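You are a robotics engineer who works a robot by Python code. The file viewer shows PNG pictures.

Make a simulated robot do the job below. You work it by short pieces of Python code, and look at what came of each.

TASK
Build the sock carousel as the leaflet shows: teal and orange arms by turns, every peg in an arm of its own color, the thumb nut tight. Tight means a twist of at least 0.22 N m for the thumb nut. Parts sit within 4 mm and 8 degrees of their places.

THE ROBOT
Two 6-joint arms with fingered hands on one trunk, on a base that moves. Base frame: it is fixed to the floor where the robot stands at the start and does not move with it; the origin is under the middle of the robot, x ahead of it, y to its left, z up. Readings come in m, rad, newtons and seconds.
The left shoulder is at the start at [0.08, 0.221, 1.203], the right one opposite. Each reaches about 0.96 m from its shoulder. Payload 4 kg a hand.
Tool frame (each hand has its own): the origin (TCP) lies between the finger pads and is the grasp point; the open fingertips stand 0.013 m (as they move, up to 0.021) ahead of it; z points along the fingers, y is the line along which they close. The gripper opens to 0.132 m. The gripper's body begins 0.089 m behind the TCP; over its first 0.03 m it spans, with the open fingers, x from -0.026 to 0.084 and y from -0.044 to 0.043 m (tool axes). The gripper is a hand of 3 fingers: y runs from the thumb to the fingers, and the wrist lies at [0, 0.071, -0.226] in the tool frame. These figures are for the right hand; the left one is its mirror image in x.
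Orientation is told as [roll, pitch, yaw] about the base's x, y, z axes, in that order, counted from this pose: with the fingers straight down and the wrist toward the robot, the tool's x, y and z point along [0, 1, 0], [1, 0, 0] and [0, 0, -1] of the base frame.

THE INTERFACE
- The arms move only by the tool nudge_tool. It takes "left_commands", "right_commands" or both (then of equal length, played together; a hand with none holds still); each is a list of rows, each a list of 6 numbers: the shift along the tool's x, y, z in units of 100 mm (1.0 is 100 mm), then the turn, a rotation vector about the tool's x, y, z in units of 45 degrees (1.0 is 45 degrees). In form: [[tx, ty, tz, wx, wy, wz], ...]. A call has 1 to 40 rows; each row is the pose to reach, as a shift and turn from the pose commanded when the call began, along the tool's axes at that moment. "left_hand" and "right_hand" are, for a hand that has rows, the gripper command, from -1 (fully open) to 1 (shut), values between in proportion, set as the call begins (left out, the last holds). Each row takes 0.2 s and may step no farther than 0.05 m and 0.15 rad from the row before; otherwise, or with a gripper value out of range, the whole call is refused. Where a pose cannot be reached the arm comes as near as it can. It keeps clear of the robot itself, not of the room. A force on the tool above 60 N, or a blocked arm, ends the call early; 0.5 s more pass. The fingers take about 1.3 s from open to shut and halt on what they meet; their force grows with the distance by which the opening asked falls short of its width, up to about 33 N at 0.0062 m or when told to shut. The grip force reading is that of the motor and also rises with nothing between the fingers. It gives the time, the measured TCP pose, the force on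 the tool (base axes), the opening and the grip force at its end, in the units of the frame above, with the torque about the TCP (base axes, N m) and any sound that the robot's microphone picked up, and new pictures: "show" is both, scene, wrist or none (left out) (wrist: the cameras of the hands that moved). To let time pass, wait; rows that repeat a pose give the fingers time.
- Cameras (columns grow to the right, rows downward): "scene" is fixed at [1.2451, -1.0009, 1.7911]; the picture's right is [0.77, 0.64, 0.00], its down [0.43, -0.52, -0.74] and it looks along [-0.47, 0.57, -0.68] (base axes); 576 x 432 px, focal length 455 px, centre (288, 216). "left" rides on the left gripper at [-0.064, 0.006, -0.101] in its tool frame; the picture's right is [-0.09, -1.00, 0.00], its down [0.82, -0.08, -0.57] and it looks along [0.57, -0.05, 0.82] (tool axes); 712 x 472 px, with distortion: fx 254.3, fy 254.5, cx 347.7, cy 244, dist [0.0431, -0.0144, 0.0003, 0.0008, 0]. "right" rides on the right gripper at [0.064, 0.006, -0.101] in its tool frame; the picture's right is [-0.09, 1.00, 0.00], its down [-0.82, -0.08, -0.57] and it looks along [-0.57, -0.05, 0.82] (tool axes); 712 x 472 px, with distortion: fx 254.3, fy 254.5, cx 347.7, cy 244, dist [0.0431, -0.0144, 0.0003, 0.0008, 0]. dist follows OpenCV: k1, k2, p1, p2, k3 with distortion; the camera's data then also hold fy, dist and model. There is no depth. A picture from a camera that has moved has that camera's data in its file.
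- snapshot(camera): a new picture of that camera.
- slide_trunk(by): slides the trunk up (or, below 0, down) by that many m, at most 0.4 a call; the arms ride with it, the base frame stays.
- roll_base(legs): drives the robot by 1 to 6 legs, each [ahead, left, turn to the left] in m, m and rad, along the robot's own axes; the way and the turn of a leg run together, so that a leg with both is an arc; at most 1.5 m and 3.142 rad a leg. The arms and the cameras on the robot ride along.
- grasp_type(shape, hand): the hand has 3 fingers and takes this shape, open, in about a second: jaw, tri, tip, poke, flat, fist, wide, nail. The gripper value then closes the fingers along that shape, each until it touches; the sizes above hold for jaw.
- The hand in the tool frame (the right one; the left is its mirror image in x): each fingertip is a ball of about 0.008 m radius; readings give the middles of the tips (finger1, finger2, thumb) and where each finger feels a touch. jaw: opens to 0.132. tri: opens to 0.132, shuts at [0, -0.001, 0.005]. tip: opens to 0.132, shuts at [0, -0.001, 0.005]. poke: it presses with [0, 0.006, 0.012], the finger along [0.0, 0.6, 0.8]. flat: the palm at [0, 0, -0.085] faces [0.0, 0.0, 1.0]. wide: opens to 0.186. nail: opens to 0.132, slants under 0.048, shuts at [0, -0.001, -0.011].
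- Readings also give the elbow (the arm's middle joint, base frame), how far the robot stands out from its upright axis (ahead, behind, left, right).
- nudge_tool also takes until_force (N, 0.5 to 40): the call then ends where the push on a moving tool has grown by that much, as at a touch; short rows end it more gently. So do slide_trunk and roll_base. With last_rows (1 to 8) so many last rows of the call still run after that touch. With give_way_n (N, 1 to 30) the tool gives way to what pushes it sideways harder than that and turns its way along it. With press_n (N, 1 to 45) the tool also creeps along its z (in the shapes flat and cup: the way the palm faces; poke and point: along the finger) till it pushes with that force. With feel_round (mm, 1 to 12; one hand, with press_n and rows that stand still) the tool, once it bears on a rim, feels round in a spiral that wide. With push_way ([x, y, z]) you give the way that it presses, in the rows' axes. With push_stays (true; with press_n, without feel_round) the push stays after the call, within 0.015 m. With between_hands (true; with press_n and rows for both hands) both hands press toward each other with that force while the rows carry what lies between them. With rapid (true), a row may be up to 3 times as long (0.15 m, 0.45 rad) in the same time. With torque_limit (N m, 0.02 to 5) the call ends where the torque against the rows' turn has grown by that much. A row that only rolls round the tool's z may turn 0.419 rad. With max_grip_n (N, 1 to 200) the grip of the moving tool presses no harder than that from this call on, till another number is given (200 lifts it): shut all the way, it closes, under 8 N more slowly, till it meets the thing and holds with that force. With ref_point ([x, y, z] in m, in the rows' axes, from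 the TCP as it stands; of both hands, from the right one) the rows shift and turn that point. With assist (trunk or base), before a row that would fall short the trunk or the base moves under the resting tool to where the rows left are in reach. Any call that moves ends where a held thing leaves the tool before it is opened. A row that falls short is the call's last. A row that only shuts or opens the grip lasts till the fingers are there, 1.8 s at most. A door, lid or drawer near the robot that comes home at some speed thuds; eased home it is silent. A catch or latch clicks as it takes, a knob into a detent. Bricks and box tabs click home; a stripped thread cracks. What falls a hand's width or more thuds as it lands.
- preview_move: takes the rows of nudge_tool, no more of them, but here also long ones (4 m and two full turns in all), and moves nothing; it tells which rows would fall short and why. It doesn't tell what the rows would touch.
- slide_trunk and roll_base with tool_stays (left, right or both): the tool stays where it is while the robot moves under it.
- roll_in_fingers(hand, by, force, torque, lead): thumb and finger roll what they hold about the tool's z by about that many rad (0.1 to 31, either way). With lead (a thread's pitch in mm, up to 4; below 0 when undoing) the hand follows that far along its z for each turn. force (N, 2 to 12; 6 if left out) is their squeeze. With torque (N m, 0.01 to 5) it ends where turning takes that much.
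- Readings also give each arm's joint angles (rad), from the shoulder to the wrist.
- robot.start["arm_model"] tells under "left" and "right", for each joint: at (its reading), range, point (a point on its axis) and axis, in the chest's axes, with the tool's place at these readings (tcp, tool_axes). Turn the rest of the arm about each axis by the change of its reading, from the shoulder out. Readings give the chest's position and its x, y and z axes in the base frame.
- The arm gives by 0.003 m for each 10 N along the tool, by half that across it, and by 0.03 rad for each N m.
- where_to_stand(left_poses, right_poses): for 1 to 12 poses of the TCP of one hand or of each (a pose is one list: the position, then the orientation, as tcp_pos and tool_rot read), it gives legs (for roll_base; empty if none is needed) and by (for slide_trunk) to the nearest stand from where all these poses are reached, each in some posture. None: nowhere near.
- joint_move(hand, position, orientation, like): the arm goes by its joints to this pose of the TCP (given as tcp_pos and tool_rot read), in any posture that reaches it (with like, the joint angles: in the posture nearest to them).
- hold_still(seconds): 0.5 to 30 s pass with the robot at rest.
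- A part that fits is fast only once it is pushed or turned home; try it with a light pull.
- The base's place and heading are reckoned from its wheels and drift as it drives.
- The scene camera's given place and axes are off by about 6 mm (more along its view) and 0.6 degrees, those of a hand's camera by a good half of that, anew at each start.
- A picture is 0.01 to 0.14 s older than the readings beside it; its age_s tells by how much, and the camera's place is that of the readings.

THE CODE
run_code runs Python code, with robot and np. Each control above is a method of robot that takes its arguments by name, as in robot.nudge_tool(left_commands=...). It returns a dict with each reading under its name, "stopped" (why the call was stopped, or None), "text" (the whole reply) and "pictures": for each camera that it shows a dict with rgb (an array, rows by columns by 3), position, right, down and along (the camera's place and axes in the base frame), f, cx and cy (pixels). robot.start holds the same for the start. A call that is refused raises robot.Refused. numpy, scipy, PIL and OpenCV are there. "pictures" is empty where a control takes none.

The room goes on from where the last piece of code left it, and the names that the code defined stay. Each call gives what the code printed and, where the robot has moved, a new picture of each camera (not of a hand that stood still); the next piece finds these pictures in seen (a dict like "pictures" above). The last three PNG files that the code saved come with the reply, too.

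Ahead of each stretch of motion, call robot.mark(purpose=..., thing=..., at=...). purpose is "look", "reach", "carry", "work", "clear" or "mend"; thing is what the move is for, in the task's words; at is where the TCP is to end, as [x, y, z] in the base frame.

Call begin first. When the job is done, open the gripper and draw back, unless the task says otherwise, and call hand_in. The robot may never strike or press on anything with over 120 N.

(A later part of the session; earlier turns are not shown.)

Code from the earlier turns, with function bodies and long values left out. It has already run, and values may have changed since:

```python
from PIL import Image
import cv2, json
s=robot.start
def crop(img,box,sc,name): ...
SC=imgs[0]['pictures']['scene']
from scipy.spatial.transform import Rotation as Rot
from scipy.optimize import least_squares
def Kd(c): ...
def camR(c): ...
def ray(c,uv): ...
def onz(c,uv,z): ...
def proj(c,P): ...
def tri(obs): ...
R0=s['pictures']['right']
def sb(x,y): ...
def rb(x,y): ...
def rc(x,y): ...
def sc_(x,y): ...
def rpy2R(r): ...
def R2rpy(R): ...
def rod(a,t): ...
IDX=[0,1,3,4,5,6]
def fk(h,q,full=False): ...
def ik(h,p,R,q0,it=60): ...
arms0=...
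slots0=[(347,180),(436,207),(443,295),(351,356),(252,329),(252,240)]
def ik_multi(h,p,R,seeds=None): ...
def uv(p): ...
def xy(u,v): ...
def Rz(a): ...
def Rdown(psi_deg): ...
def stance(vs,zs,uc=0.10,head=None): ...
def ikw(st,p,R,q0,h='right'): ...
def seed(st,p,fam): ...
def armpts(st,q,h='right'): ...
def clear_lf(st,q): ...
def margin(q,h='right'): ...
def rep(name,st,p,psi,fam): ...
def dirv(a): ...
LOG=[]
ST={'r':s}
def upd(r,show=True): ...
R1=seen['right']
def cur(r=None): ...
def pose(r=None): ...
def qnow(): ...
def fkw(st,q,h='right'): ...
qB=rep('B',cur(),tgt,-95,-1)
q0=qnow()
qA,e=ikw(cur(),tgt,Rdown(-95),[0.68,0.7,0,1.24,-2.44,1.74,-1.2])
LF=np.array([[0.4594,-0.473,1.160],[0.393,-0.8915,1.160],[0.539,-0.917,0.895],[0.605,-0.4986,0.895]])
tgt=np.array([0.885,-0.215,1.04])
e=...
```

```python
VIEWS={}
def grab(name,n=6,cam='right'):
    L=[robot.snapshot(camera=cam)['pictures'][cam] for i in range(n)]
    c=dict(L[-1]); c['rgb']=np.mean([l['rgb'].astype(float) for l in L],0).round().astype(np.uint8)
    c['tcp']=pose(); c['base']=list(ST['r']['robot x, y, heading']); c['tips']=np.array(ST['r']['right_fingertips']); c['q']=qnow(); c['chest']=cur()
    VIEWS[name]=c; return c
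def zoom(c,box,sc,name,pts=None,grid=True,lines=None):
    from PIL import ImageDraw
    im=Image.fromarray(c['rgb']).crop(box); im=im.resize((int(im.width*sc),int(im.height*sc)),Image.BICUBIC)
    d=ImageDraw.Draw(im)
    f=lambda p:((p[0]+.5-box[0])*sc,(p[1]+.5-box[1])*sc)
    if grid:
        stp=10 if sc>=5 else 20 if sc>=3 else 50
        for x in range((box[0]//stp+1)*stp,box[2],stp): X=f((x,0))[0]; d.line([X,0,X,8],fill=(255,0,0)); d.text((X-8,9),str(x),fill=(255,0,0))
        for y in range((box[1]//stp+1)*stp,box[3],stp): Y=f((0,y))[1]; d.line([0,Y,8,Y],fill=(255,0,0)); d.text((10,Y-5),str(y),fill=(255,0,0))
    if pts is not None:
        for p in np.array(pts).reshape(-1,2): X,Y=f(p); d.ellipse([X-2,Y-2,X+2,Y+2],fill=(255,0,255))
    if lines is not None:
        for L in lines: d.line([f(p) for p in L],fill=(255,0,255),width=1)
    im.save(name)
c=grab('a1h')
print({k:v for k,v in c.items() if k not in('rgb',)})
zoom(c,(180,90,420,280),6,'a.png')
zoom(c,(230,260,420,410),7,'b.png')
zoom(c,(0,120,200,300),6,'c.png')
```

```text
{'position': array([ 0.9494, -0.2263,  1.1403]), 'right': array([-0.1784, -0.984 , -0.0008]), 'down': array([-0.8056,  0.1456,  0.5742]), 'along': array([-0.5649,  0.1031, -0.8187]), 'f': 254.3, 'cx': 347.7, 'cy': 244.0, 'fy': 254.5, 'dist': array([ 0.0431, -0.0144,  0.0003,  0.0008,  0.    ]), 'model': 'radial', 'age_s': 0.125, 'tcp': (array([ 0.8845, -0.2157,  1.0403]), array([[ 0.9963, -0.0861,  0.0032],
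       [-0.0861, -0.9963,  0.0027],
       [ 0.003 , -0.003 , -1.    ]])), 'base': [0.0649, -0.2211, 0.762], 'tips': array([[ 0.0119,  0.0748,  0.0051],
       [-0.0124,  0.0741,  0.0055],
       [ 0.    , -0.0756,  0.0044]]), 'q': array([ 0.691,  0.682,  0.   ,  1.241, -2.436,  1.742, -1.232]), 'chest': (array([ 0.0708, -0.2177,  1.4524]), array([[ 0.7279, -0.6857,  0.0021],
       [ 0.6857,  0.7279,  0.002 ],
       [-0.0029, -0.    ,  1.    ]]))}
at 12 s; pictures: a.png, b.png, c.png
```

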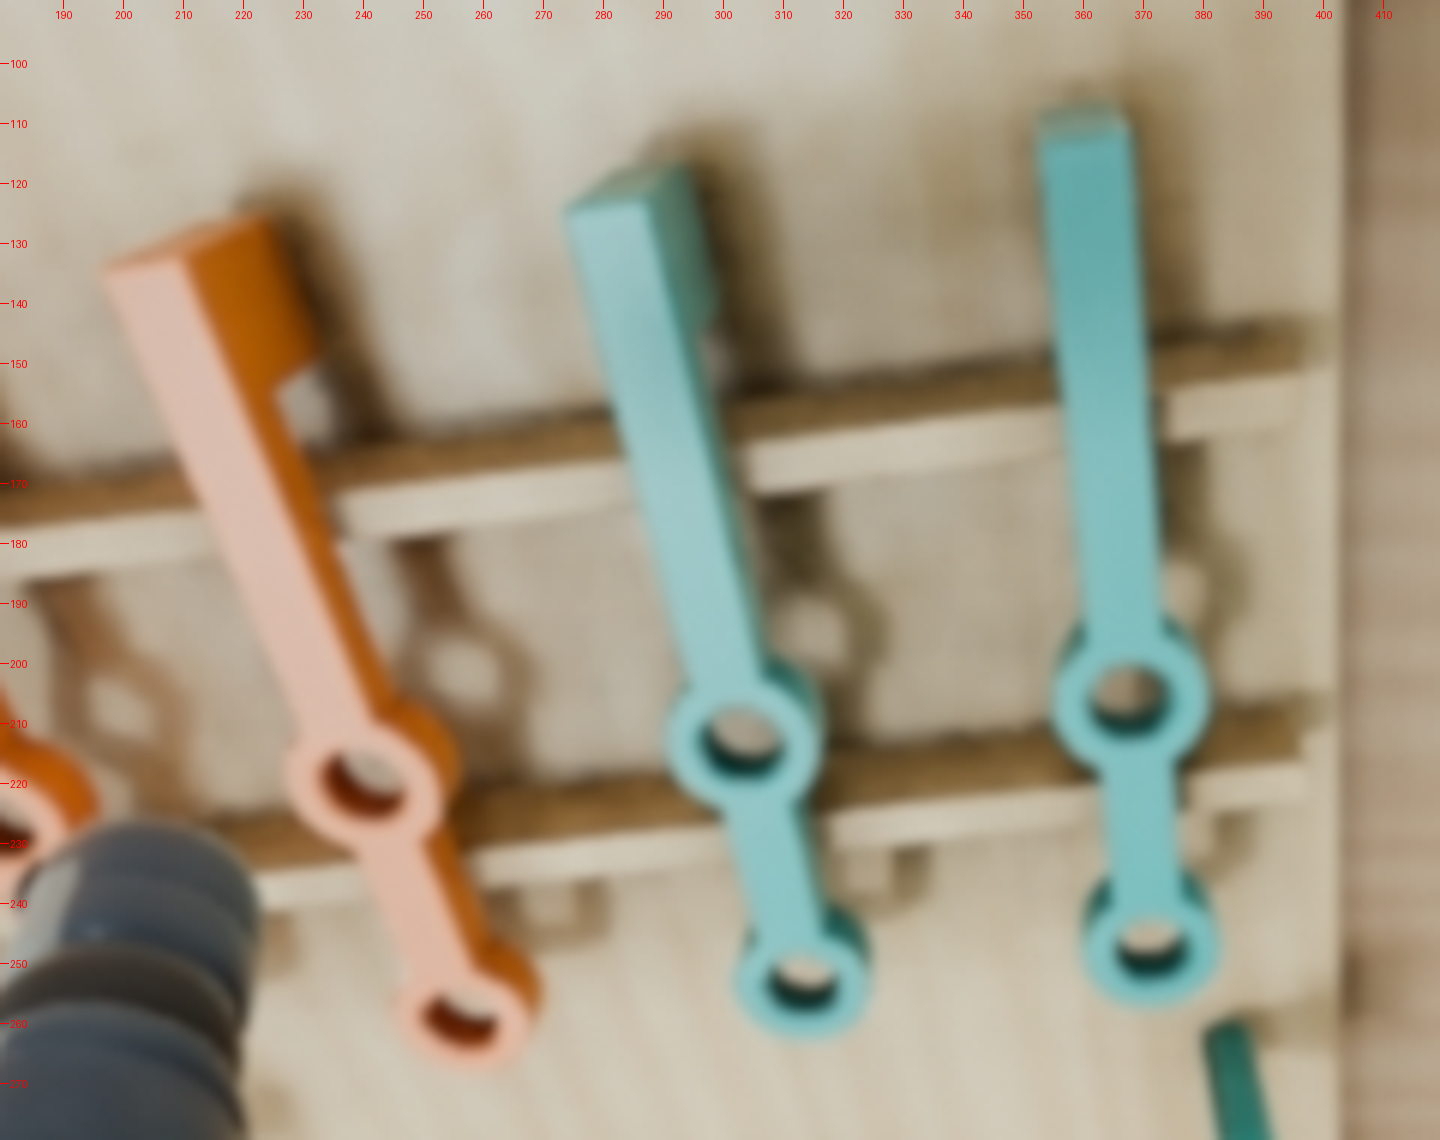

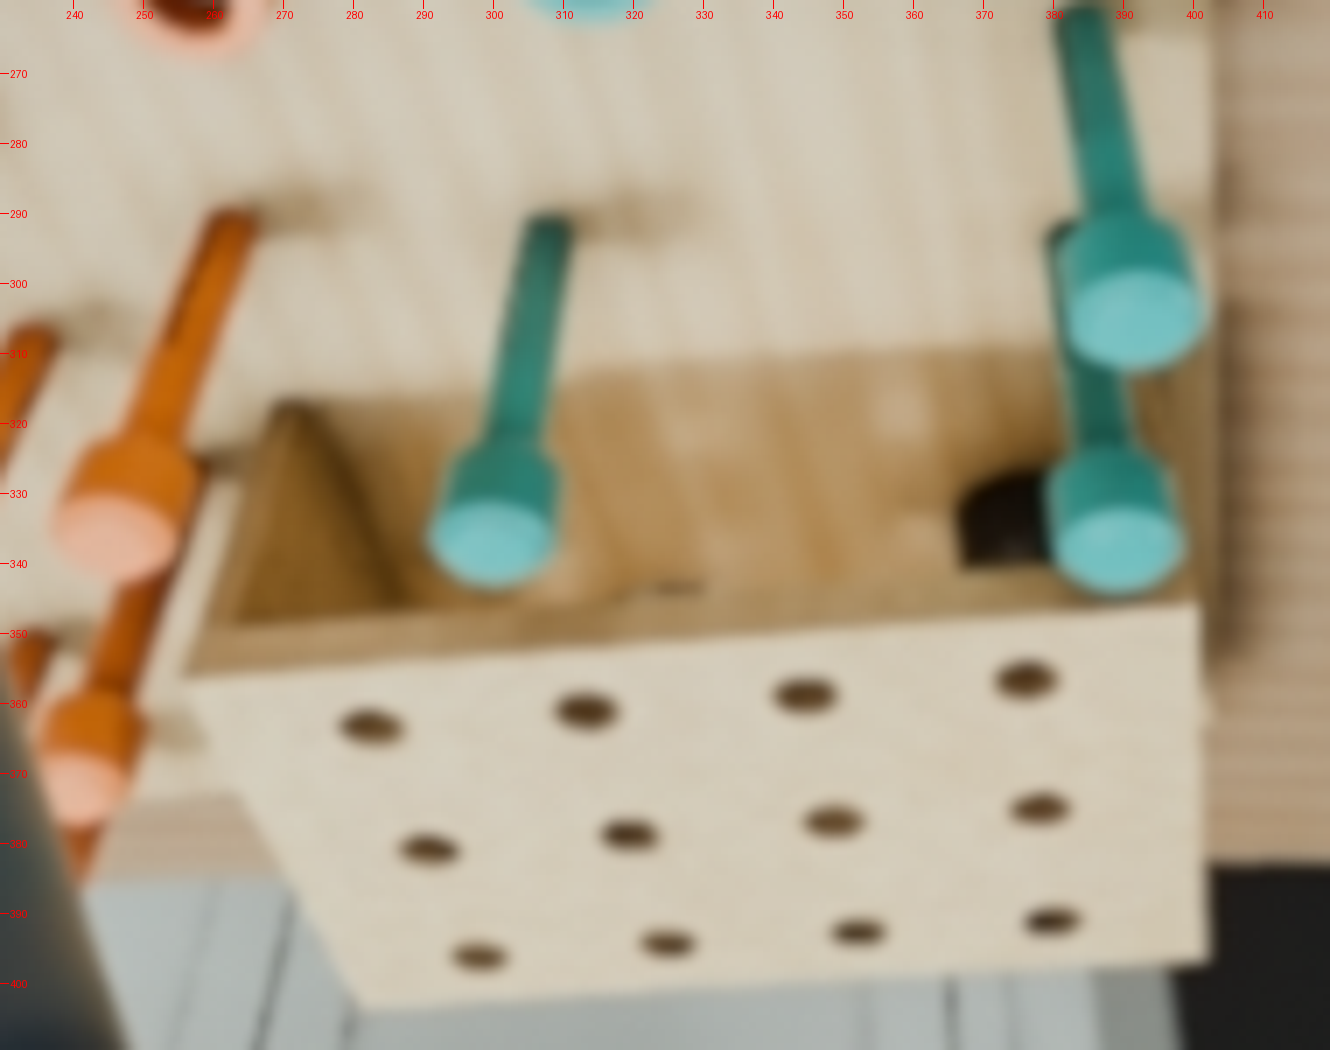

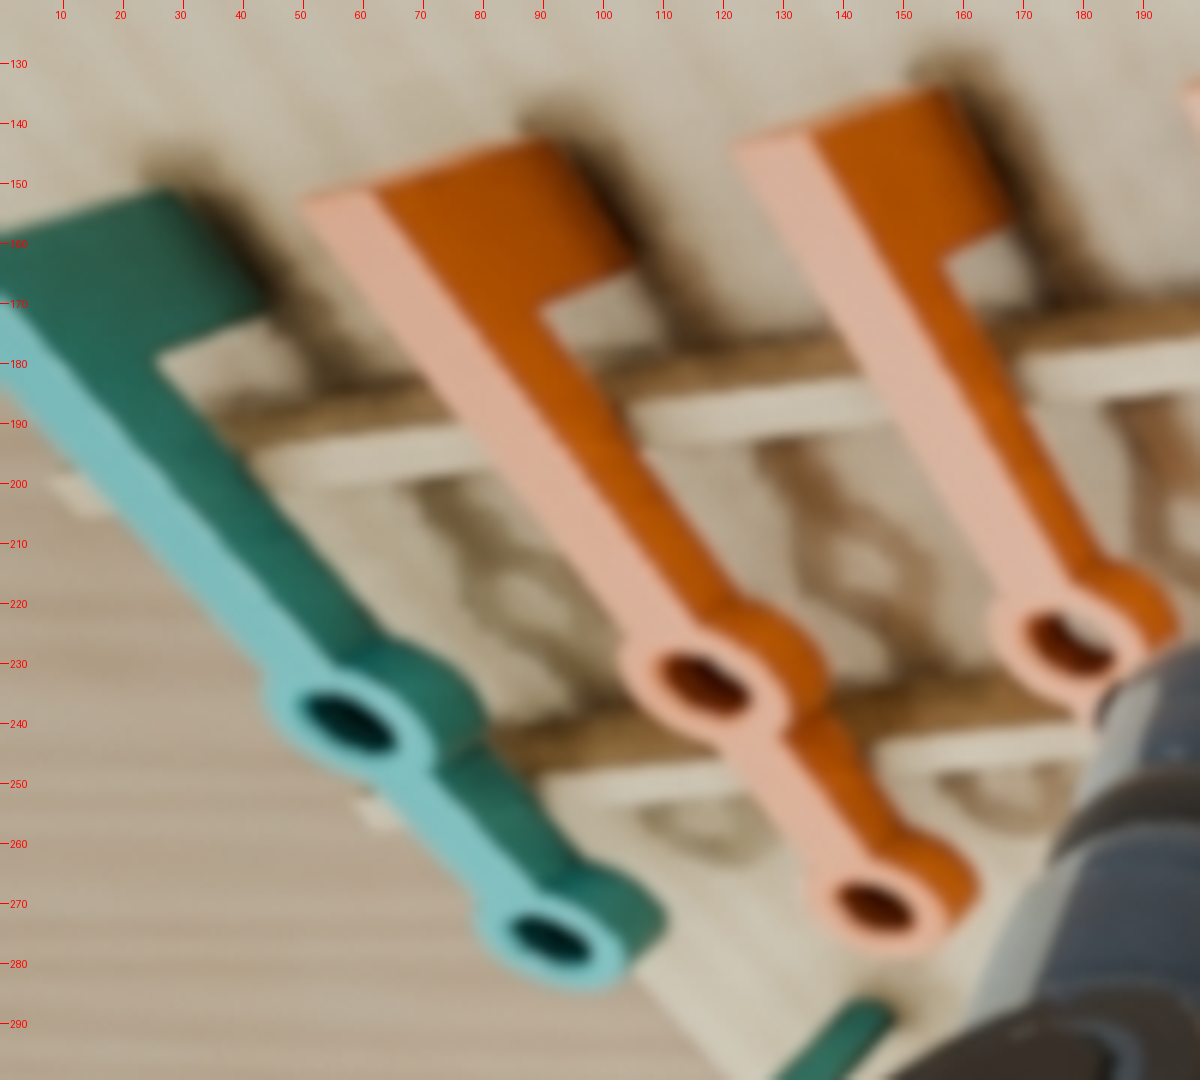

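```python
c=VIEWS['a1h']
hs=[((371.2,247.7),(367.7,206.3)),((313.3,253.3),(303.3,213.3)),((256.3,259.5),(240.2,220)),(None,(178,226.8)),((145.5,270.7),(117,233.5)),((91.3,276),(57.7,240))]
for (col,a,b,_),(ha,hb) in zip(arms0,hs):
    if ha: print(tri([(SC,sb(*a)),(c,ha)]))
    print(tri([(SC,sb(*b)),(c,hb)]))
for z in (0.925,0.93,0.935):
    print(z)
    for ha,hb in hs:
        if ha: A,B=onz(c,[ha,hb],z); print('  ',A,B,np.linalg.norm(A-B),np.degrees(np.arctan2(*(B-A)[1::-1])))
    print(onz(c,[(352.5,113),(368,111.5),(49,153.5),(61.5,151)],z))
z=0.93
A,B=onz(c,[hs[4][0],hs[4][1]],z); d=(B-A)/np.linalg.norm(B-A); n=np.array([d[1],-d[0],0]); P0=onz(c,(61.5,151),z)
for p in [(61.5,151),(90,142),(106,164),(89,171.5),(122,219)]:
    v=ray(c,p); o=c['position']; X=o+v*((P0-o)@n)/(v@n); print(p,(X-A)@d,X[2]-z)
```

```text
(array([ 0.7919, -0.2216,  0.9343]), [array([1. , 1.8]), array([-0.2,  5.4])])
(array([ 0.8425, -0.2252,  0.9365]), [array([0.7, 0.8]), array([0.4, 3.3])])
(array([ 0.7992, -0.1633,  0.9385]), [array([0.8, 1.6]), array([-0.4,  4.9])])
(array([ 0.8502, -0.1693,  0.9451]), [array([0.7, 0.8]), array([0.5, 3.2])])
(array([ 0.8076, -0.1084,  0.9468]), [array([0.7, 1.7]), array([-0.9,  5.3])])
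(array([ 0.8608, -0.1212,  0.9591]), [array([0.6, 0.6]), array([0.6, 2.7])])
(array([ 0.8813, -0.1003,  0.9951]), [array([0.3, 0.3]), array([0.5, 1.9])])
(array([ 0.8215, -0.0014,  0.9573]), [array([-0.7,  2.5]), array([-7.6,  5.9])])
(array([ 1.0422, -0.4645,  1.3468]), [array([-0.5, -0.3]), array([0.7, 0.9])])
(array([0.7707, 0.1866, 0.8621]), [array([-2. ,  0.7]), array([-6.8, -0.7])])
(array([0.7942, 0.292 , 0.7815]), [array([0.2, 0.3]), array([0.1, 0.8])])
0.925
   [ 0.7918 -0.2225  0.925 ] [ 0.8399 -0.2253  0.925 ] 0.04812071151580911 -3.321790276962925
   [ 0.7955 -0.1611  0.925 ] [ 0.8435 -0.1639  0.925 ] 0.048069180071059425 -3.354608617981461
   [ 0.7983 -0.0988  0.925 ] [ 0.8471 -0.1022  0.925 ] 0.04888118352761871 -3.9458030128671413
   [0.8052 0.0249 0.925 ] [0.8537 0.0219 0.925 ] 0.048580044943365305 -3.48231570781402
   [0.8089 0.0869 0.925 ] [0.8571 0.084  0.925 ] 0.04827814065362333 -3.3677702635703253
[[ 0.9189 -0.2242  0.925 ]
 [ 0.9178 -0.2359  0.925 ]
 [ 0.9318  0.0228  0.925 ]
 [ 0.9318  0.0113  0.925 ]]
0.93
   [ 0.7955 -0.2226  0.93  ] [ 0.8424 -0.2253  0.93  ] 0.04700318454145217 -3.321790276962916
   [ 0.7991 -0.1626  0.93  ] [ 0.8459 -0.1654  0.93  ] 0.04695284983253037 -3.354608617981472
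   [ 0.8018 -0.1018  0.93  ] [ 0.8495 -0.1051  0.93  ] 0.04774599580054904 -3.94580301286716
   [0.8085 0.019  0.93  ] [0.8559 0.0162 0.93  ] 0.047451850680862696 -3.482315707814034
   [0.8122 0.0796 0.93  ] [0.8592 0.0768 0.93  ] 0.04715695763797953 -3.3677702635703217
[[ 0.9196 -0.2243  0.93  ]
 [ 0.9185 -0.2356  0.93  ]
 [ 0.9323  0.017   0.93  ]
 [ 0.9322  0.0058  0.93  ]]
0.935
   [ 0.7992 -0.2227  0.935 ] [ 0.845  -0.2253  0.935 ] 0.045885657567095124 -3.3217902769629157
   [ 0.8026 -0.1642  0.935 ] [ 0.8484 -0.1668  0.935 ] 0.045836519594001326 -3.354608617981449
   [ 0.8053 -0.1048  0.935 ] [ 0.8518 -0.108   0.935 ] 0.04661080807347949 -3.9458030128671537
   [0.8119 0.0132 0.935 ] [0.8581 0.0104 0.935 ] 0.046323656418359976 -3.4823157078140228
   [0.8154 0.0723 0.935 ] [0.8614 0.0696 0.935 ] 0.04603577462233573 -3.367770263570318
[[ 0.9203 -0.2243  0.935 ]
 [ 0.9192 -0.2354  0.935 ]
 [ 0.9327  0.0112  0.935 ]
 [ 0.9326  0.0003  0.935 ]]
(61.5, 151) 0.12423539167331459 0.0
(90, 142) 0.12437770026786305 -0.0275291426314187
(106, 164) 0.1047221369852496 -0.028646118426411293
(89, 171.5) 0.10438630060933439 -0.009454575257984432
(122, 219) 0.05809149307425563 -0.00828273330431617
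at 12 s; pictures: none, as the robot has not moved
```

```python
z=0.911
A,B=onz(c,[hs[0][0],hs[0][1]],z); d=(B-A)/np.linalg.norm(B-A); print(A,B)
E=onz(c,[(352.5,113),(368,111.5)],z); print('end',(E-A)@d,np.linalg.norm(E[0]-E[1]))
print('rails',(onz(c,[(385,153),(385,161.5),(388,216.8),(388,222.5)],z-0.010)-A)@d)
print('ring',(onz(c,[(367.7,196),(367.7,200.5),(367.7,212.5),(371.2,256.7)],z)-A)@d, np.linalg.norm(np.diff(onz(c,[(355,206.5),(381,206)],z),axis=0)),np.linalg.norm(np.diff(onz(c,[(361,206.5),(374.6,206)],z),axis=0)))
for zz in (1.05,1.058):
    Q=onz(SC,[sc_(*p) for p in slots0],zz); cq=Q.mean(0)
    W=onz(SC,[sc_(*p) for p in [(148,305),(237,428),(437,122),(380,116),(530,215),(245,148),(380,415),(178,385)]],zz)
    print(cq,np.linalg.norm(Q-cq,axis=1).mean(),np.linalg.norm(W-cq,axis=1),np.degrees(np.arctan2((W-cq)[:,1],(W-cq)[:,0])))
    W=onz(SC,[sc_(*p) for p in [(207,342),(232,367),(299,317),(278,293)]],zz); print(np.linalg.norm(W-np.roll(W,1,0),axis=1),np.linalg.norm(W-cq,axis=1))
```

```text
[ 0.7816 -0.2222  0.911 ] [ 0.8328 -0.2252  0.911 ]
end [0.1352 0.1347] 0.012436783714791927
rails [0.0979 0.0902 0.0312 0.0241]
ring [ 0.0623  0.0575  0.0443 -0.0126] 0.025862478180716946 0.013525135467769732
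[ 0.7296 -0.7435  1.05  ] 0.029979958576254764 [0.0541 0.0553 0.0532 0.0528 0.0516 0.0556 0.0511 0.0543] [-126.7535  -70.95    111.6524  130.2688   59.614   171.9324  -29.6642  -95.289 ]
[0.0227 0.0117 0.022  0.0108] [0.0417 0.0412 0.0194 0.0196]
[ 0.7352 -0.7463  1.058 ] 0.02965633198252918 [0.0535 0.0547 0.0526 0.0522 0.051  0.055  0.0505 0.0537] [-126.7535  -70.95    111.6524  130.2688   59.614   171.9324  -29.6642  -95.289 ]
[0.0224 0.0116 0.0217 0.0107] [0.0413 0.0407 0.0192 0.0193]
at 12 s; pictures: none, as the robot has not moved
```

```python
from scipy.interpolate import CubicSpline, PchipInterpolator
def g_of(gap): return float(np.clip(1-gap/0.066,-1,1))
def path(wps,vmax=0.04,wmax=0.125,nmin=2,start=None,smooth=0.25):
    """wps: list of (p,R); returns dense rows (poses), rounded corners, eased ends"""
    p0,R0_=pose() if start is None else start
    P=[np.array(p0)]+[np.array(w[0],float) for w in wps]; Rs=[R0_]+[w[1] for w in wps]
    rv=[np.zeros(3)]
    for i in range(1,len(Rs)): rv.append(rv[-1]+Rot.from_matrix(Rs[i]@Rs[i-1].T).as_rotvec())
    seg=[max(np.linalg.norm(P[i+1]-P[i])/vmax,np.linalg.norm(rv[i+1]-rv[i])/wmax,1e-3) for i in range(len(wps))]
    T=np.r_[0,np.cumsum(seg)]
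    from scipy.spatial.transform import Slerp
    sl=Slerp(T,Rot.from_matrix(np.array(Rs))); P=np.array(P)
    def raw(t): return np.array([np.interp(t,T,P[:,k]) for k in range(3)])
    def at(t):
        p=raw(t)
        for i in range(1,len(T)-1):
            w=min(seg[i-1]*0.45,seg[i]*0.45,smooth*8)
            if abs(t-T[i])<w:
                u=(t-T[i]+w)/(2*w); p=(1-u)**2*raw(T[i]-w)+2*u*(1-u)*P[i]+u*u*raw(T[i]+w)
        return p,sl(np.clip(t,0,T[-1])).as_matrix()
    L=T[-1]; ra=min(2.0,max(L,0.5)); n=max(nmin,int(np.ceil(L+ra)))
    tt=np.linspace(0,n,n*20+1); vv=np.minimum(1,np.minimum(tt,n-tt)/min(ra,n/2)); ss=np.r_[0,np.cumsum((vv[1:]+vv[:-1])/2)]; ss*=L/ss[-1]
    return [at(ss[20*i]) for i in range(1,n+1)]
def rows_of(poses,start=None):
    p0,R0_=pose() if start is None else start
    return [np.r_[R0_.T@(p-p0)/0.1,Rot.from_matrix(R0_.T@R).as_rotvec()/(np.pi/4)].round(5).tolist() for p,R in poses]
def check(poses,st=None,q=None,verbose=True):
    st=cur() if st is None else st; q=qnow() if q is None else q
    em=0;mm=9;lf=9;dq=0
    for p,R in poses:
        qn,e=ikw(st,p,R,q); dq=max(dq,np.abs(qn-q).max()); q=qn; em=max(em,e); mm=min(mm,margin(q)); lf=min(lf,clear_lf(st,q))
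    if verbose: print('check n=%d err=%.4f margin=%.2f leaflet=%.3f dq=%.2f qend=%s'%(len(poses),em,mm,lf,dq,np.round(q[IDX],2)))
    return em,mm,lf,q
def run(poses,gap=None,hand=None,lfmin=0.025,**kw):
    em,mm,lf,q=check(poses)
    assert em<0.003 and lf>lfmin,'path not clear'
    if gap is not None: kw['right_hand']=g_of(gap)
    if hand is not None: kw['right_hand']=hand
    return upd(robot.nudge_tool(right_commands=rows_of(poses),**kw))
def go(wps,vmax=0.04,wmax=0.125,nmin=2,**kw): return run(path(wps,vmax,wmax,nmin),**kw)
G=A+0.115*d
r=go([([G[0],G[1],0.965],Rdown(-93.3))],vmax=0.025,gap=0.034)
print(r['right_fingertips'])
c=grab('a1m')
zoom(c,(200,40,500,330),4,'a.png')
zoom(c,(0,100,260,400),4,'b.png')
zoom(c,(230,330,450,472),6,'c.png')
```

```text
check n=6 err=0.0001 margin=0.28 leaflet=0.117 dq=0.06 qend=[ 0.71  0.7   0.99 -2.45  1.59 -1.42]
t=13.4 stop=None tcp=[0.8974, -0.2284, 0.9645] rot=[-0.005, -0.002, -1.635] F=[-0.4, -0.7, 0.7] M=[0.02, 0.01, 0.02] gap=0.0375 grip=0.0 base=[0.0649, -0.2211, 0.762] chest=[0.0707, -0.2177, 1.4524] q=[0.714, 0.698, 0.0, 0.99, -2.445, 1.595, -1.412]
    right joints allow a turn about the tool's z of : [0.873, -0.873]
[[0.0119, 0.0271, 0.0053], [-0.0126, 0.0272, 0.0051], [-0.0002, -0.026, 0.003]]
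at 13 s; pictures: scene, right, a.png, b.png, c.png
```

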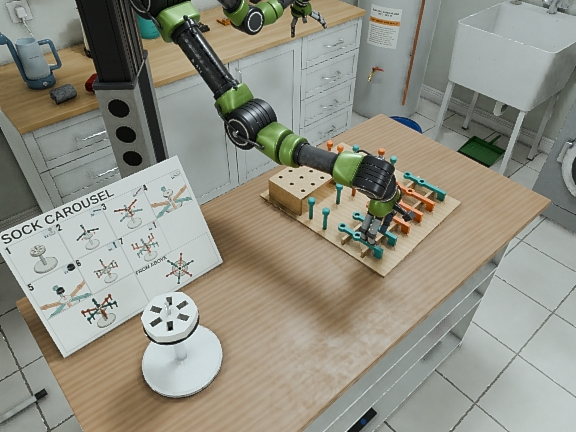

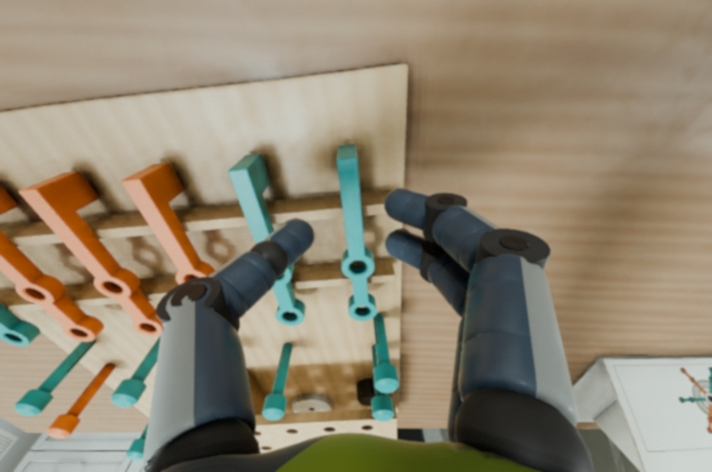

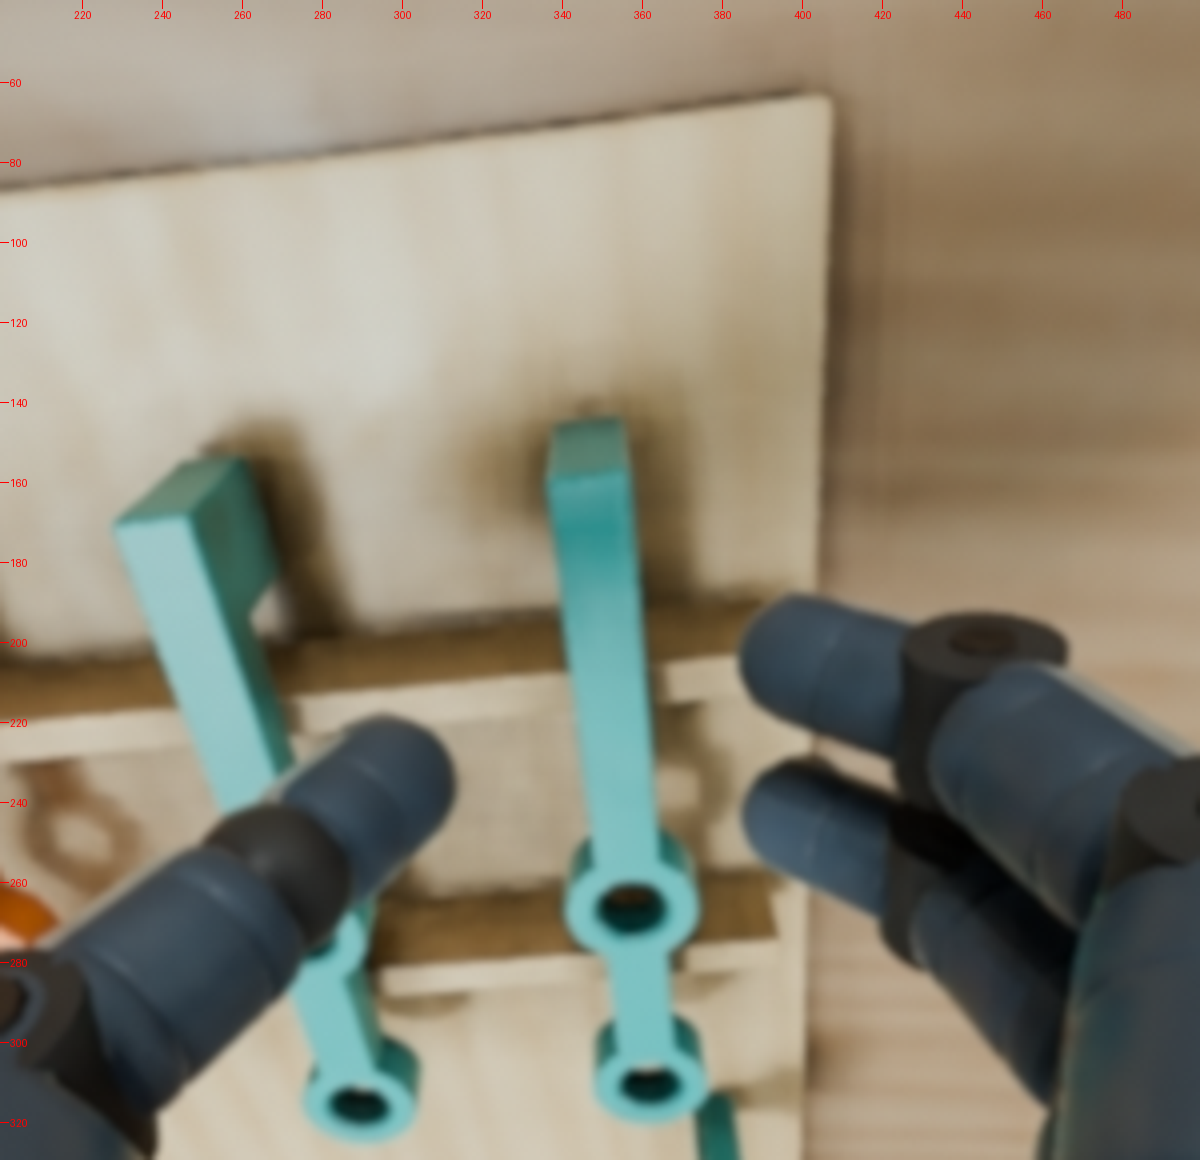

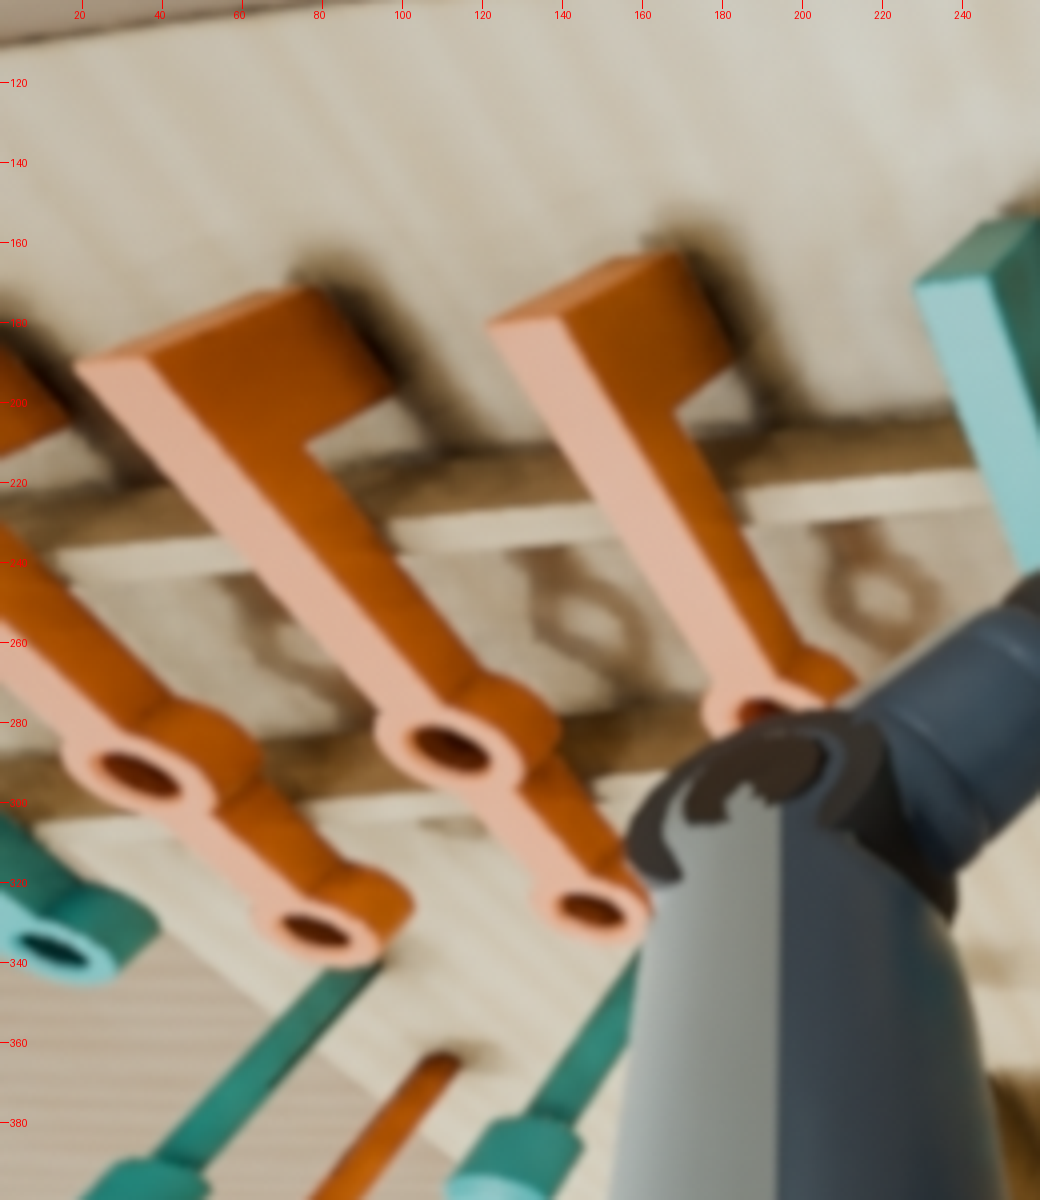

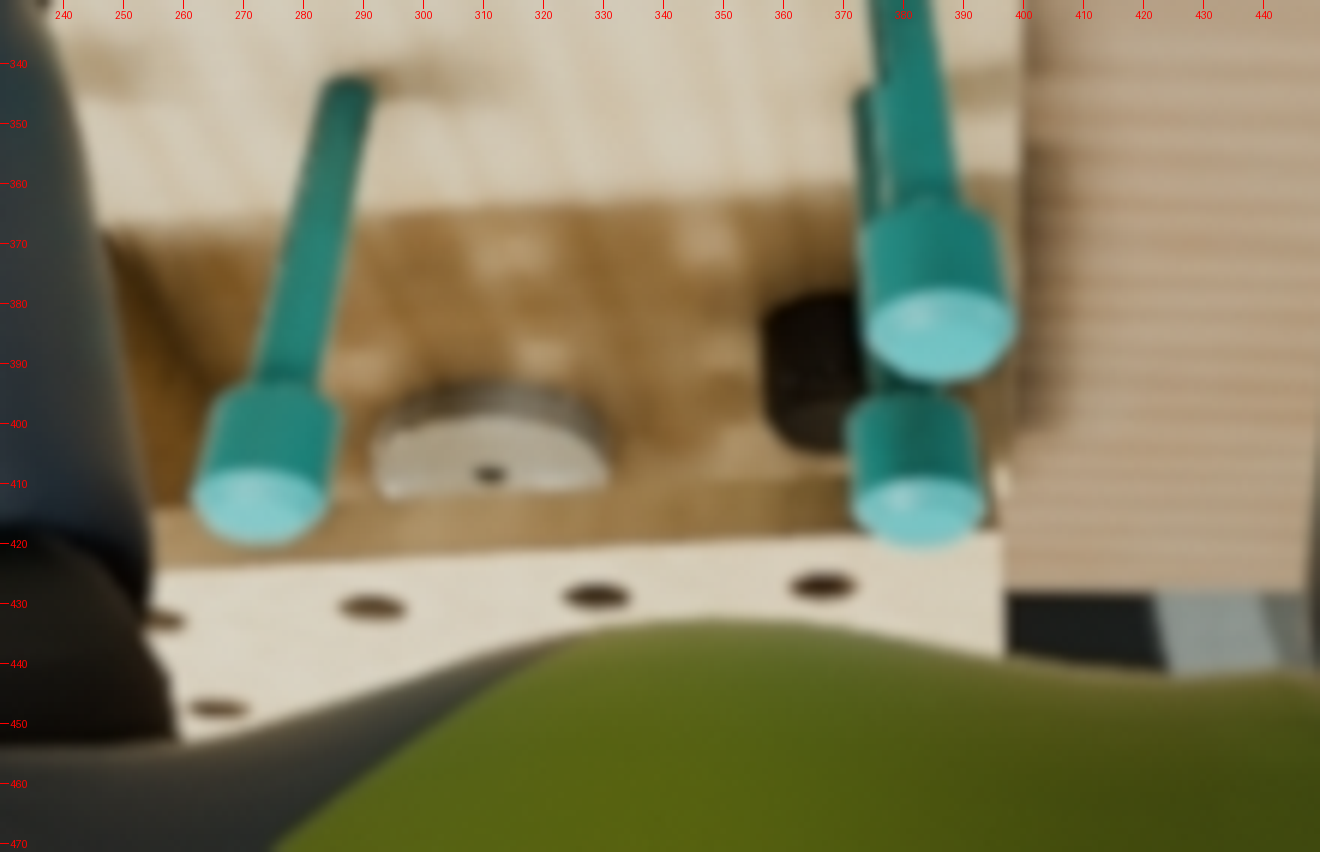

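```python
ch=VIEWS['a1h']; cm=VIEWS['a1m']
prs=[((371.2,247.7),(362,310.3)),((367.7,206.3),(357.4,266)),((313.3,253.3),(289.3,315.7)),((178,226.8),(112.2,286.6)),((145.5,270.7),(78.3,332.2)),((117,233.5),(34.6,293.2)),((91.3,276),(12.8,337)),((352.5,113),(336,160)),((368,111.5),(357,157)),((273.7,124.3),(227.7,170.5)),((288,122.5),(247,168)),((196.3,134),(120.5,180.3)),((210,132),(139.5,178)),((121,144.3),(18,191)),((134,141.5),(36,188.5)),((403.7,42),(407.5,63))]
for a,b in prs: print(tri([(ch,a),(cm,b)]))
def tipcirc(c,cam=None):
    cam=c if cam is None else cam
    p,R=c['tcp']; out=[]
    for t in c['tips']:
        X=p+R@t; v=X-cam['position']; D=np.linalg.norm(v); v/=D
        a=np.cross(v,[0,0,1.]); a/=np.linalg.norm(a); b=np.cross(v,a)
        out.append(proj(cam,np.array([X+0.008*(np.cos(w)*a+np.sin(w)*b) for w in np.linspace(0,2*np.pi,40)])))
    return out
zoom(cm,(260,170,450,280),7,'a.png',lines=tipcirc(cm))
p,R=cm['tcp']; print(R.T@(cm['position']-p),R.T@camR(cm))
p,R=ch['tcp']; print(R.T@(ch['position']-p),R.T@camR(ch))
```

```text
(array([ 0.7853, -0.2234,  0.9164]), [array([1. , 0.1]), array([-1.3, -0.1])])
(array([ 0.8344, -0.2262,  0.9147]), [array([1. , 0.1]), array([-1.3, -0.1])])
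(array([ 0.7893, -0.1595,  0.917 ]), [array([0.8, 0.2]), array([-1. , -0.3])])
(array([ 0.8455, -0.0324,  0.9156]), [array([0.7, 0.4]), array([-1. , -0.5])])
(array([0.7986, 0.035 , 0.9159]), [array([0.7, 0.3]), array([-0.9, -0.3])])
(array([0.8489, 0.0322, 0.9157]), [array([0.8, 0.5]), array([-1.1, -0.5])])
(array([0.8026, 0.0987, 0.9165]), [array([0.9, 0.4]), array([-1.2, -0.4])])
(array([ 0.9174, -0.225 ,  0.9173]), [array([1.1, 0.4]), array([-1.5, -0.5])])
(array([ 0.9158, -0.2371,  0.9133]), [array([1. , 0.2]), array([-1.3, -0.3])])
(array([ 0.92  , -0.1601,  0.9138]), [array([0.6, 0.6]), array([-0.9, -0.7])])
(array([ 0.9193, -0.1716,  0.9127]), [array([0.4, 0.4]), array([-0.6, -0.5])])
(array([ 0.9239, -0.0953,  0.9146]), [array([0.5, 0.6]), array([-0.9, -0.7])])
(array([ 0.9234, -0.1068,  0.9141]), [array([0.5, 0.5]), array([-0.8, -0.6])])
(array([ 0.927 , -0.0301,  0.9148]), [array([0.3, 0.3]), array([-0.6, -0.4])])
(array([ 0.9269, -0.042 ,  0.9147]), [array([0.7, 0.6]), array([-1.1, -0.8])])
(array([ 0.9541, -0.2712,  0.8893]), [array([ 1.2, -0.6]), array([-1.6,  0.8])])
[ 0.0636  0.0068 -0.1003] [[-0.0913 -0.8147 -0.5727]
 [ 0.9958 -0.0749 -0.0523]
 [-0.0002 -0.5751  0.8181]]
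[ 0.0659  0.0047 -0.0998] [[-0.093  -0.8135 -0.5741]
 [ 0.9957 -0.0774 -0.0516]
 [-0.0025 -0.5764  0.8171]]
at 13 s; pictures: a.png
```

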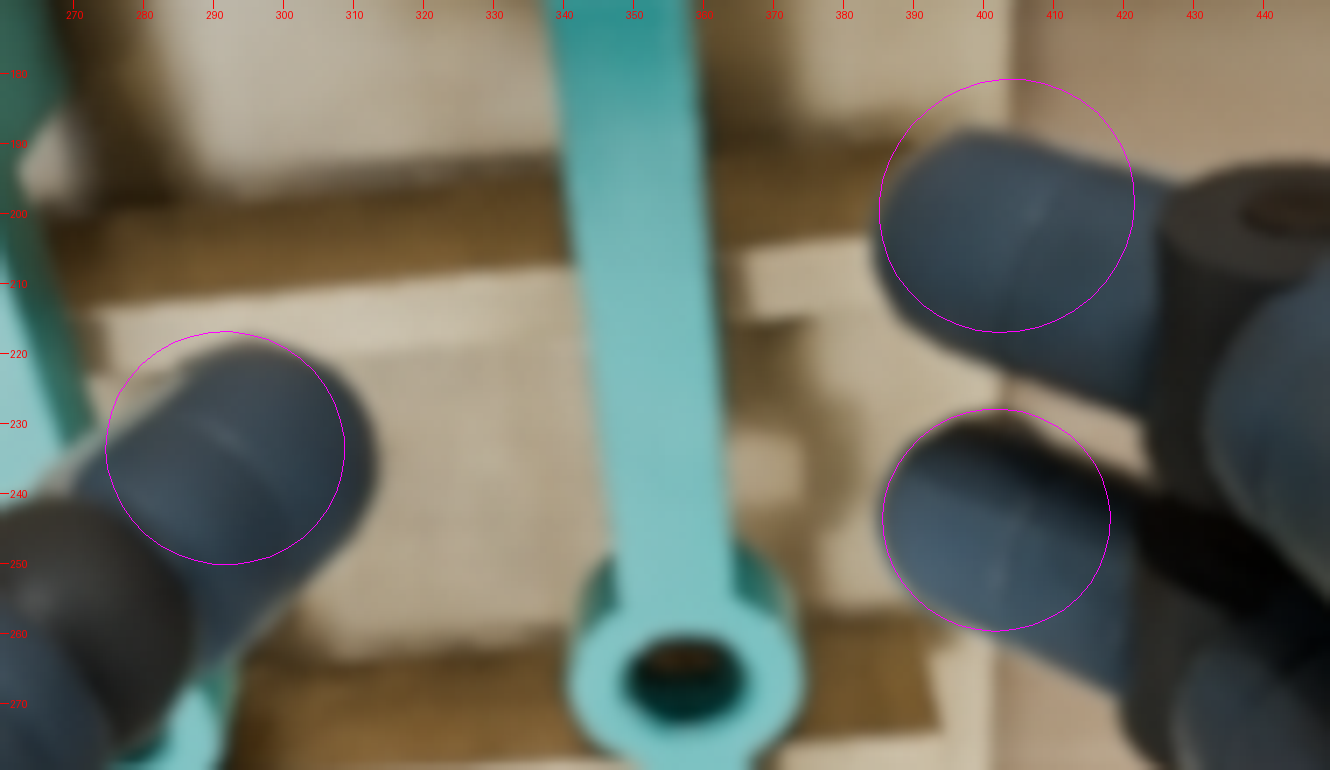

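```python
for nm,cc,rr in [('start',R0,s),('R1',R1,LOG[1]),('h',ch,LOG[2]),('m',cm,LOG[3]),('seen',seen['right'],LOG[3])]:
    p,R=pose(rr); pf,Rf=fkw(cur(rr),np.array(rr['right_joint angles']))
    print(nm,'cam in tool',R.T@(cc['position']-p),Rot.from_matrix(R.T@camR(cc)).as_rotvec(),'| cam in fk',Rf.T@(cc['position']-pf),Rot.from_matrix(Rf.T@camR(cc)).as_rotvec(),'| tcp-fk',p-pf)
for i in range(3):
    x=robot.snapshot(camera='right'); print(x['pictures']['right']['position'],x['pictures']['right']['right'],x['text'],x['taken'])
```

```text
start cam in tool [ 0.0639  0.0063 -0.1009] [-0.4616 -0.5043  1.6082] | cam in fk [ 0.0653  0.009  -0.1   ] [-0.4624 -0.5103  1.6058] | tcp-fk [ 0.0024  0.0009 -0.0006]
R1 cam in tool [ 0.0648  0.0055 -0.1012] [-0.46   -0.5073  1.6062] | cam in fk [ 0.0649  0.0083 -0.1   ] [-0.4599 -0.5109  1.6038] | tcp-fk [ 0.002   0.0017 -0.001 ]
h cam in tool [ 0.0659  0.0047 -0.0998] [-0.4661 -0.5077  1.6068] | cam in fk [ 0.0661  0.0038 -0.0982] [-0.4678 -0.5059  1.6091] | tcp-fk [ 0.0004  0.0007 -0.0016]
m cam in tool [ 0.0636  0.0068 -0.1003] [-0.4633 -0.5074  1.6048] | cam in fk [ 0.065   0.0047 -0.0988] [-0.4681 -0.5037  1.606 ] | tcp-fk [ 0.0015  0.0014 -0.0015]
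seen cam in tool [ 0.0636  0.0068 -0.1003] [-0.4633 -0.5074  1.6048] | cam in fk [ 0.065   0.0047 -0.0988] [-0.4681 -0.5037  1.606 ] | tcp-fk [ 0.0015  0.0014 -0.0015]
[ 0.9609 -0.2391  1.0645] [-0.1551 -0.9879  0.0027] taken 
[ 0.9609 -0.2391  1.0645] [-0.1551 -0.9879  0.0027] taken 
[ 0.9609 -0.2391  1.0645] [-0.1551 -0.9879  0.0027] taken
at 13 s; pictures: none, as the robot has not moved
```

```python
from scipy.ndimage import map_coordinates
def measure(img,uv,nrm,L=3.0):
    ts=np.arange(-L-1,L+1.01,0.25); tang=np.c_[-nrm[:,1],nrm[:,0]]
    prof=0
    for o_ in (-1,0,1):
        XY=uv[:,None,:]+ts[None,:,None]*nrm[:,None,:]+o_*0.7*tang[:,None,:]
        prof=prof+np.stack([map_coordinates(img[...,k],[XY[...,1],XY[...,0]],order=1,mode='nearest') for k in range(3)],-1)/3
    g=np.linalg.norm(prof[:,6:]-prof[:,:-6],axis=2)/1.5; tg=ts[3:-3]
    gw=g*np.exp(-0.5*(tg/(L*1.0))**2)
    off=np.zeros(len(uv));st=np.zeros(len(uv))
    for i in range(len(uv)):
        pk=np.where((g[i,1:-1]>=g[i,:-2])&(g[i,1:-1]>g[i,2:]))[0]+1
        if len(pk)==0: continue
        k=pk[np.argmax(gw[i,pk])]; a,b=max(k-3,0),min(k+4,len(tg)); w=np.maximum(g[i,a:b]-0.8*g[i,k],0)
        off[i]=(w*tg[a:b]).sum()/w.sum(); st[i]=g[i,k]
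    return off,st,prof
def seg(a,b,n,m=0.12):
    a=np.array(a,float);b=np.array(b,float);t=np.linspace(m,1-m,n)[:,None]
    return a+(b-a)*t,np.tile((b-a)/np.linalg.norm(b-a),(n,1))
def circ(cen,r,a0,a1,n):
    a=np.radians(np.linspace(a0,a1,n)); return np.array(cen)+r*np.c_[np.cos(a),np.sin(a),0*a],np.c_[-np.sin(a),np.cos(a),0*a]
def cat(L): return np.concatenate([l[0] for l in L]),np.concatenate([l[1] for l in L])
AD=dict(w=0.012,h=0.010,d=0.030,e=0.010,r1=0.072,r2=0.122,Ro=0.0126,Ri=0.0066)
def arm_edges(D,cam_a,tenon=True):
    w=D['w']/2;e=D['e'];L=[]
    for sy in (-1,1):
        L+=[seg([-e,sy*w,0],[D['r1']-0.012,sy*w,0],20,0.04),seg([D['r1']+0.012,sy*w,0],[D['r2']-0.012,sy*w,0],5,0.2)]
        L+=[circ([D['r1'],0,0],D['Ro'],sy*50,sy*130,6)]
    L+=[seg([-e,-w,0],[-e,w,0],5,0.25),circ([D['r2'],0,0],D['Ro'],-130,130,16),circ([D['r1'],0,0],D['Ri'],0,337.5,16),circ([D['r2'],0,0],D['Ri'],0,337.5,16)]
    if tenon:
        if cam_a[0]<-e-0.012:
            L+=[seg([-e,-w,-D['d']],[-e,w,-D['d']],5,0.25)]+[seg([-e,sy*w,0],[-e,sy*w,-D['d']],6,0.2) for sy in(-1,1)]
        if abs(cam_a[1])>0.04:
            sy=np.sign(cam_a[1]); L+=[seg([-e,sy*w,-D['d']],[e,sy*w,-D['d']],5,0.2),seg([e,sy*w,-D['d']],[e,sy*w,-D['h']],4,0.25),seg([e,sy*w,-D['h']],[D['r1']-0.016,sy*w,-D['h']],8)]
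    return cat(L)
def hand_mask(img):
    f=img.astype(float); r_,g_,b_=f[...,0],f[...,1],f[...,2]
    m=(b_>g_+3)&(b_>r_+3)&(g_<125)
    m=cv2.morphologyEx(m.astype(np.uint8),cv2.MORPH_OPEN,np.ones((5,5),np.uint8))
    return cv2.dilate(m,np.ones((7,7),np.uint8))>0
def edgefit(fn,x0,prior=None,Ls=(4,3,2,1.5),minst=5,verbose=True,fs=0.3):
    """fn(x)-> list of (cam,X,T,mask) ; returns x"""
    x=np.array(x0,float)
    for L in Ls:
        obs=[]
        for cam,X,T,mask in fn(x):
            uv_=proj(cam,X); t=proj(cam,X+1e-4*T)-uv_; t/=np.linalg.norm(t,axis=1)[:,None]; n=np.c_[t[:,1],-t[:,0]]
            off,st,_=measure(cam['rgb'].astype(float),uv_,n,L); H_,W_=cam['rgb'].shape[:2]
            ok=(st>minst)&(uv_[:,0]>4)&(uv_[:,0]<W_-5)&(uv_[:,1]>4)&(uv_[:,1]<H_-5)
            if mask is not None: ok&=~mask[np.clip(uv_[:,1].round().astype(int),0,H_-1),np.clip(uv_[:,0].round().astype(int),0,W_-1)]
            obs.append((uv_+off[:,None]*n,n,ok))
        def res(x):
            out=[((proj(cam,X)-o_[0])*o_[1]).sum(1)[o_[2]] for (cam,X,T,m),o_ in zip(fn(x),obs)]
            return np.concatenate(out+([prior(x)] if prior else []))
        sol=least_squares(res,x,loss='cauchy',f_scale=fs,x_scale=1e-3,diff_step=None); x=sol.x
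    n_=sum(o_[2].sum() for o_ in obs); rr=sol.fun[:n_]
    if verbose: print('fit n=%d med=%.2f in=%.2f'%(n_,np.median(np.abs(rr)),np.mean(np.abs(rr)<0.6)))
    ST['J']=sol.jac
    return x
def moved(cam,dp,dr):
    c2=dict(cam); M=Rot.from_rotvec(dr).as_matrix()@camR(cam); c2['position']=cam['position']+dp; c2['right'],c2['down'],c2['along']=M.T; return c2
def thumbmask(c):
    m=hand_mask(c['rgb']).astype(np.uint8)
    return m>0
mh=hand_mask(ch['rgb']); mm_=hand_mask(cm['rgb'])
mm_[235:472,150:285]=True; mh[225:472,130:225]=True
keys=['w','h','d','e','r1','r2','Ro','Ri']
x0=[0.915]+[AD[k] for k in keys]+[0]*9
for i in range(6): x0+=[0.907+0.0035*i,-0.2304+0.0645*i,np.radians(176.7)]
x0=np.array(x0)
vis={}
def fn(x):
    D=dict(zip(keys,x[1:9])); out=[]
    c1=moved(ch,np.zeros(3),x[9:12]); c2=moved(cm,x[12:15],x[15:18])
    for j,(cam,mk) in enumerate(((c1,mh),(c2,mm_))):
        for i in range(6):
            px,py,a=x[18+3*i:21+3*i]; Ra=Rz(a); o_=np.array([px,py,x[0]])
            ca=vis.setdefault((i,j),Ra.T@(cam['position']-o_))
            X,T=arm_edges(D,ca); out.append((cam,X@Ra.T+o_,T@Ra.T,mk))
    return out
x=edgefit(fn,x0,prior=lambda x:0.3*np.r_[x[9:12]/0.005,x[12:15]/0.001,(x[15:18]-x[9:12])/0.003])
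print(x[0],dict(zip(keys,x[1:9].round(5))),x[9:18]); print(x[18:].reshape(6,3)*[1,1,180/np.pi])
o_=fn(x)
zoom(cm,(200,120,420,330),5.5,'a.png',pts=np.concatenate([proj(cam,X) for cam,X,T,m in o_[6:]]))
zoom(cm,(0,150,220,360),5.5,'b.png',pts=np.concatenate([proj(cam,X) for cam,X,T,m in o_[6:]]))
```

```text
fit n=1250 med=0.21 in=0.90
0.9180012896850369 {'w': np.float64(0.01192), 'h': np.float64(0.01052), 'd': np.float64(0.03068), 'e': np.float64(0.01012), 'r1': np.float64(0.07081), 'r2': np.float64(0.12058), 'Ro': np.float64(0.01249), 'Ri': np.float64(0.00625)} [-0.0042  0.0008 -0.     -0.0005  0.0009 -0.0001 -0.0011 -0.001  -0.0026]
[[  0.9066  -0.2305 176.6894]
 [  0.9102  -0.1665 176.8126]
 [  0.9139  -0.103  176.6958]
 [  0.9175  -0.0395 176.7106]
 [  0.9211   0.0238 176.4638]
 [  0.9247   0.087  176.354 ]]
at 13 s; pictures: a.png, b.png
```

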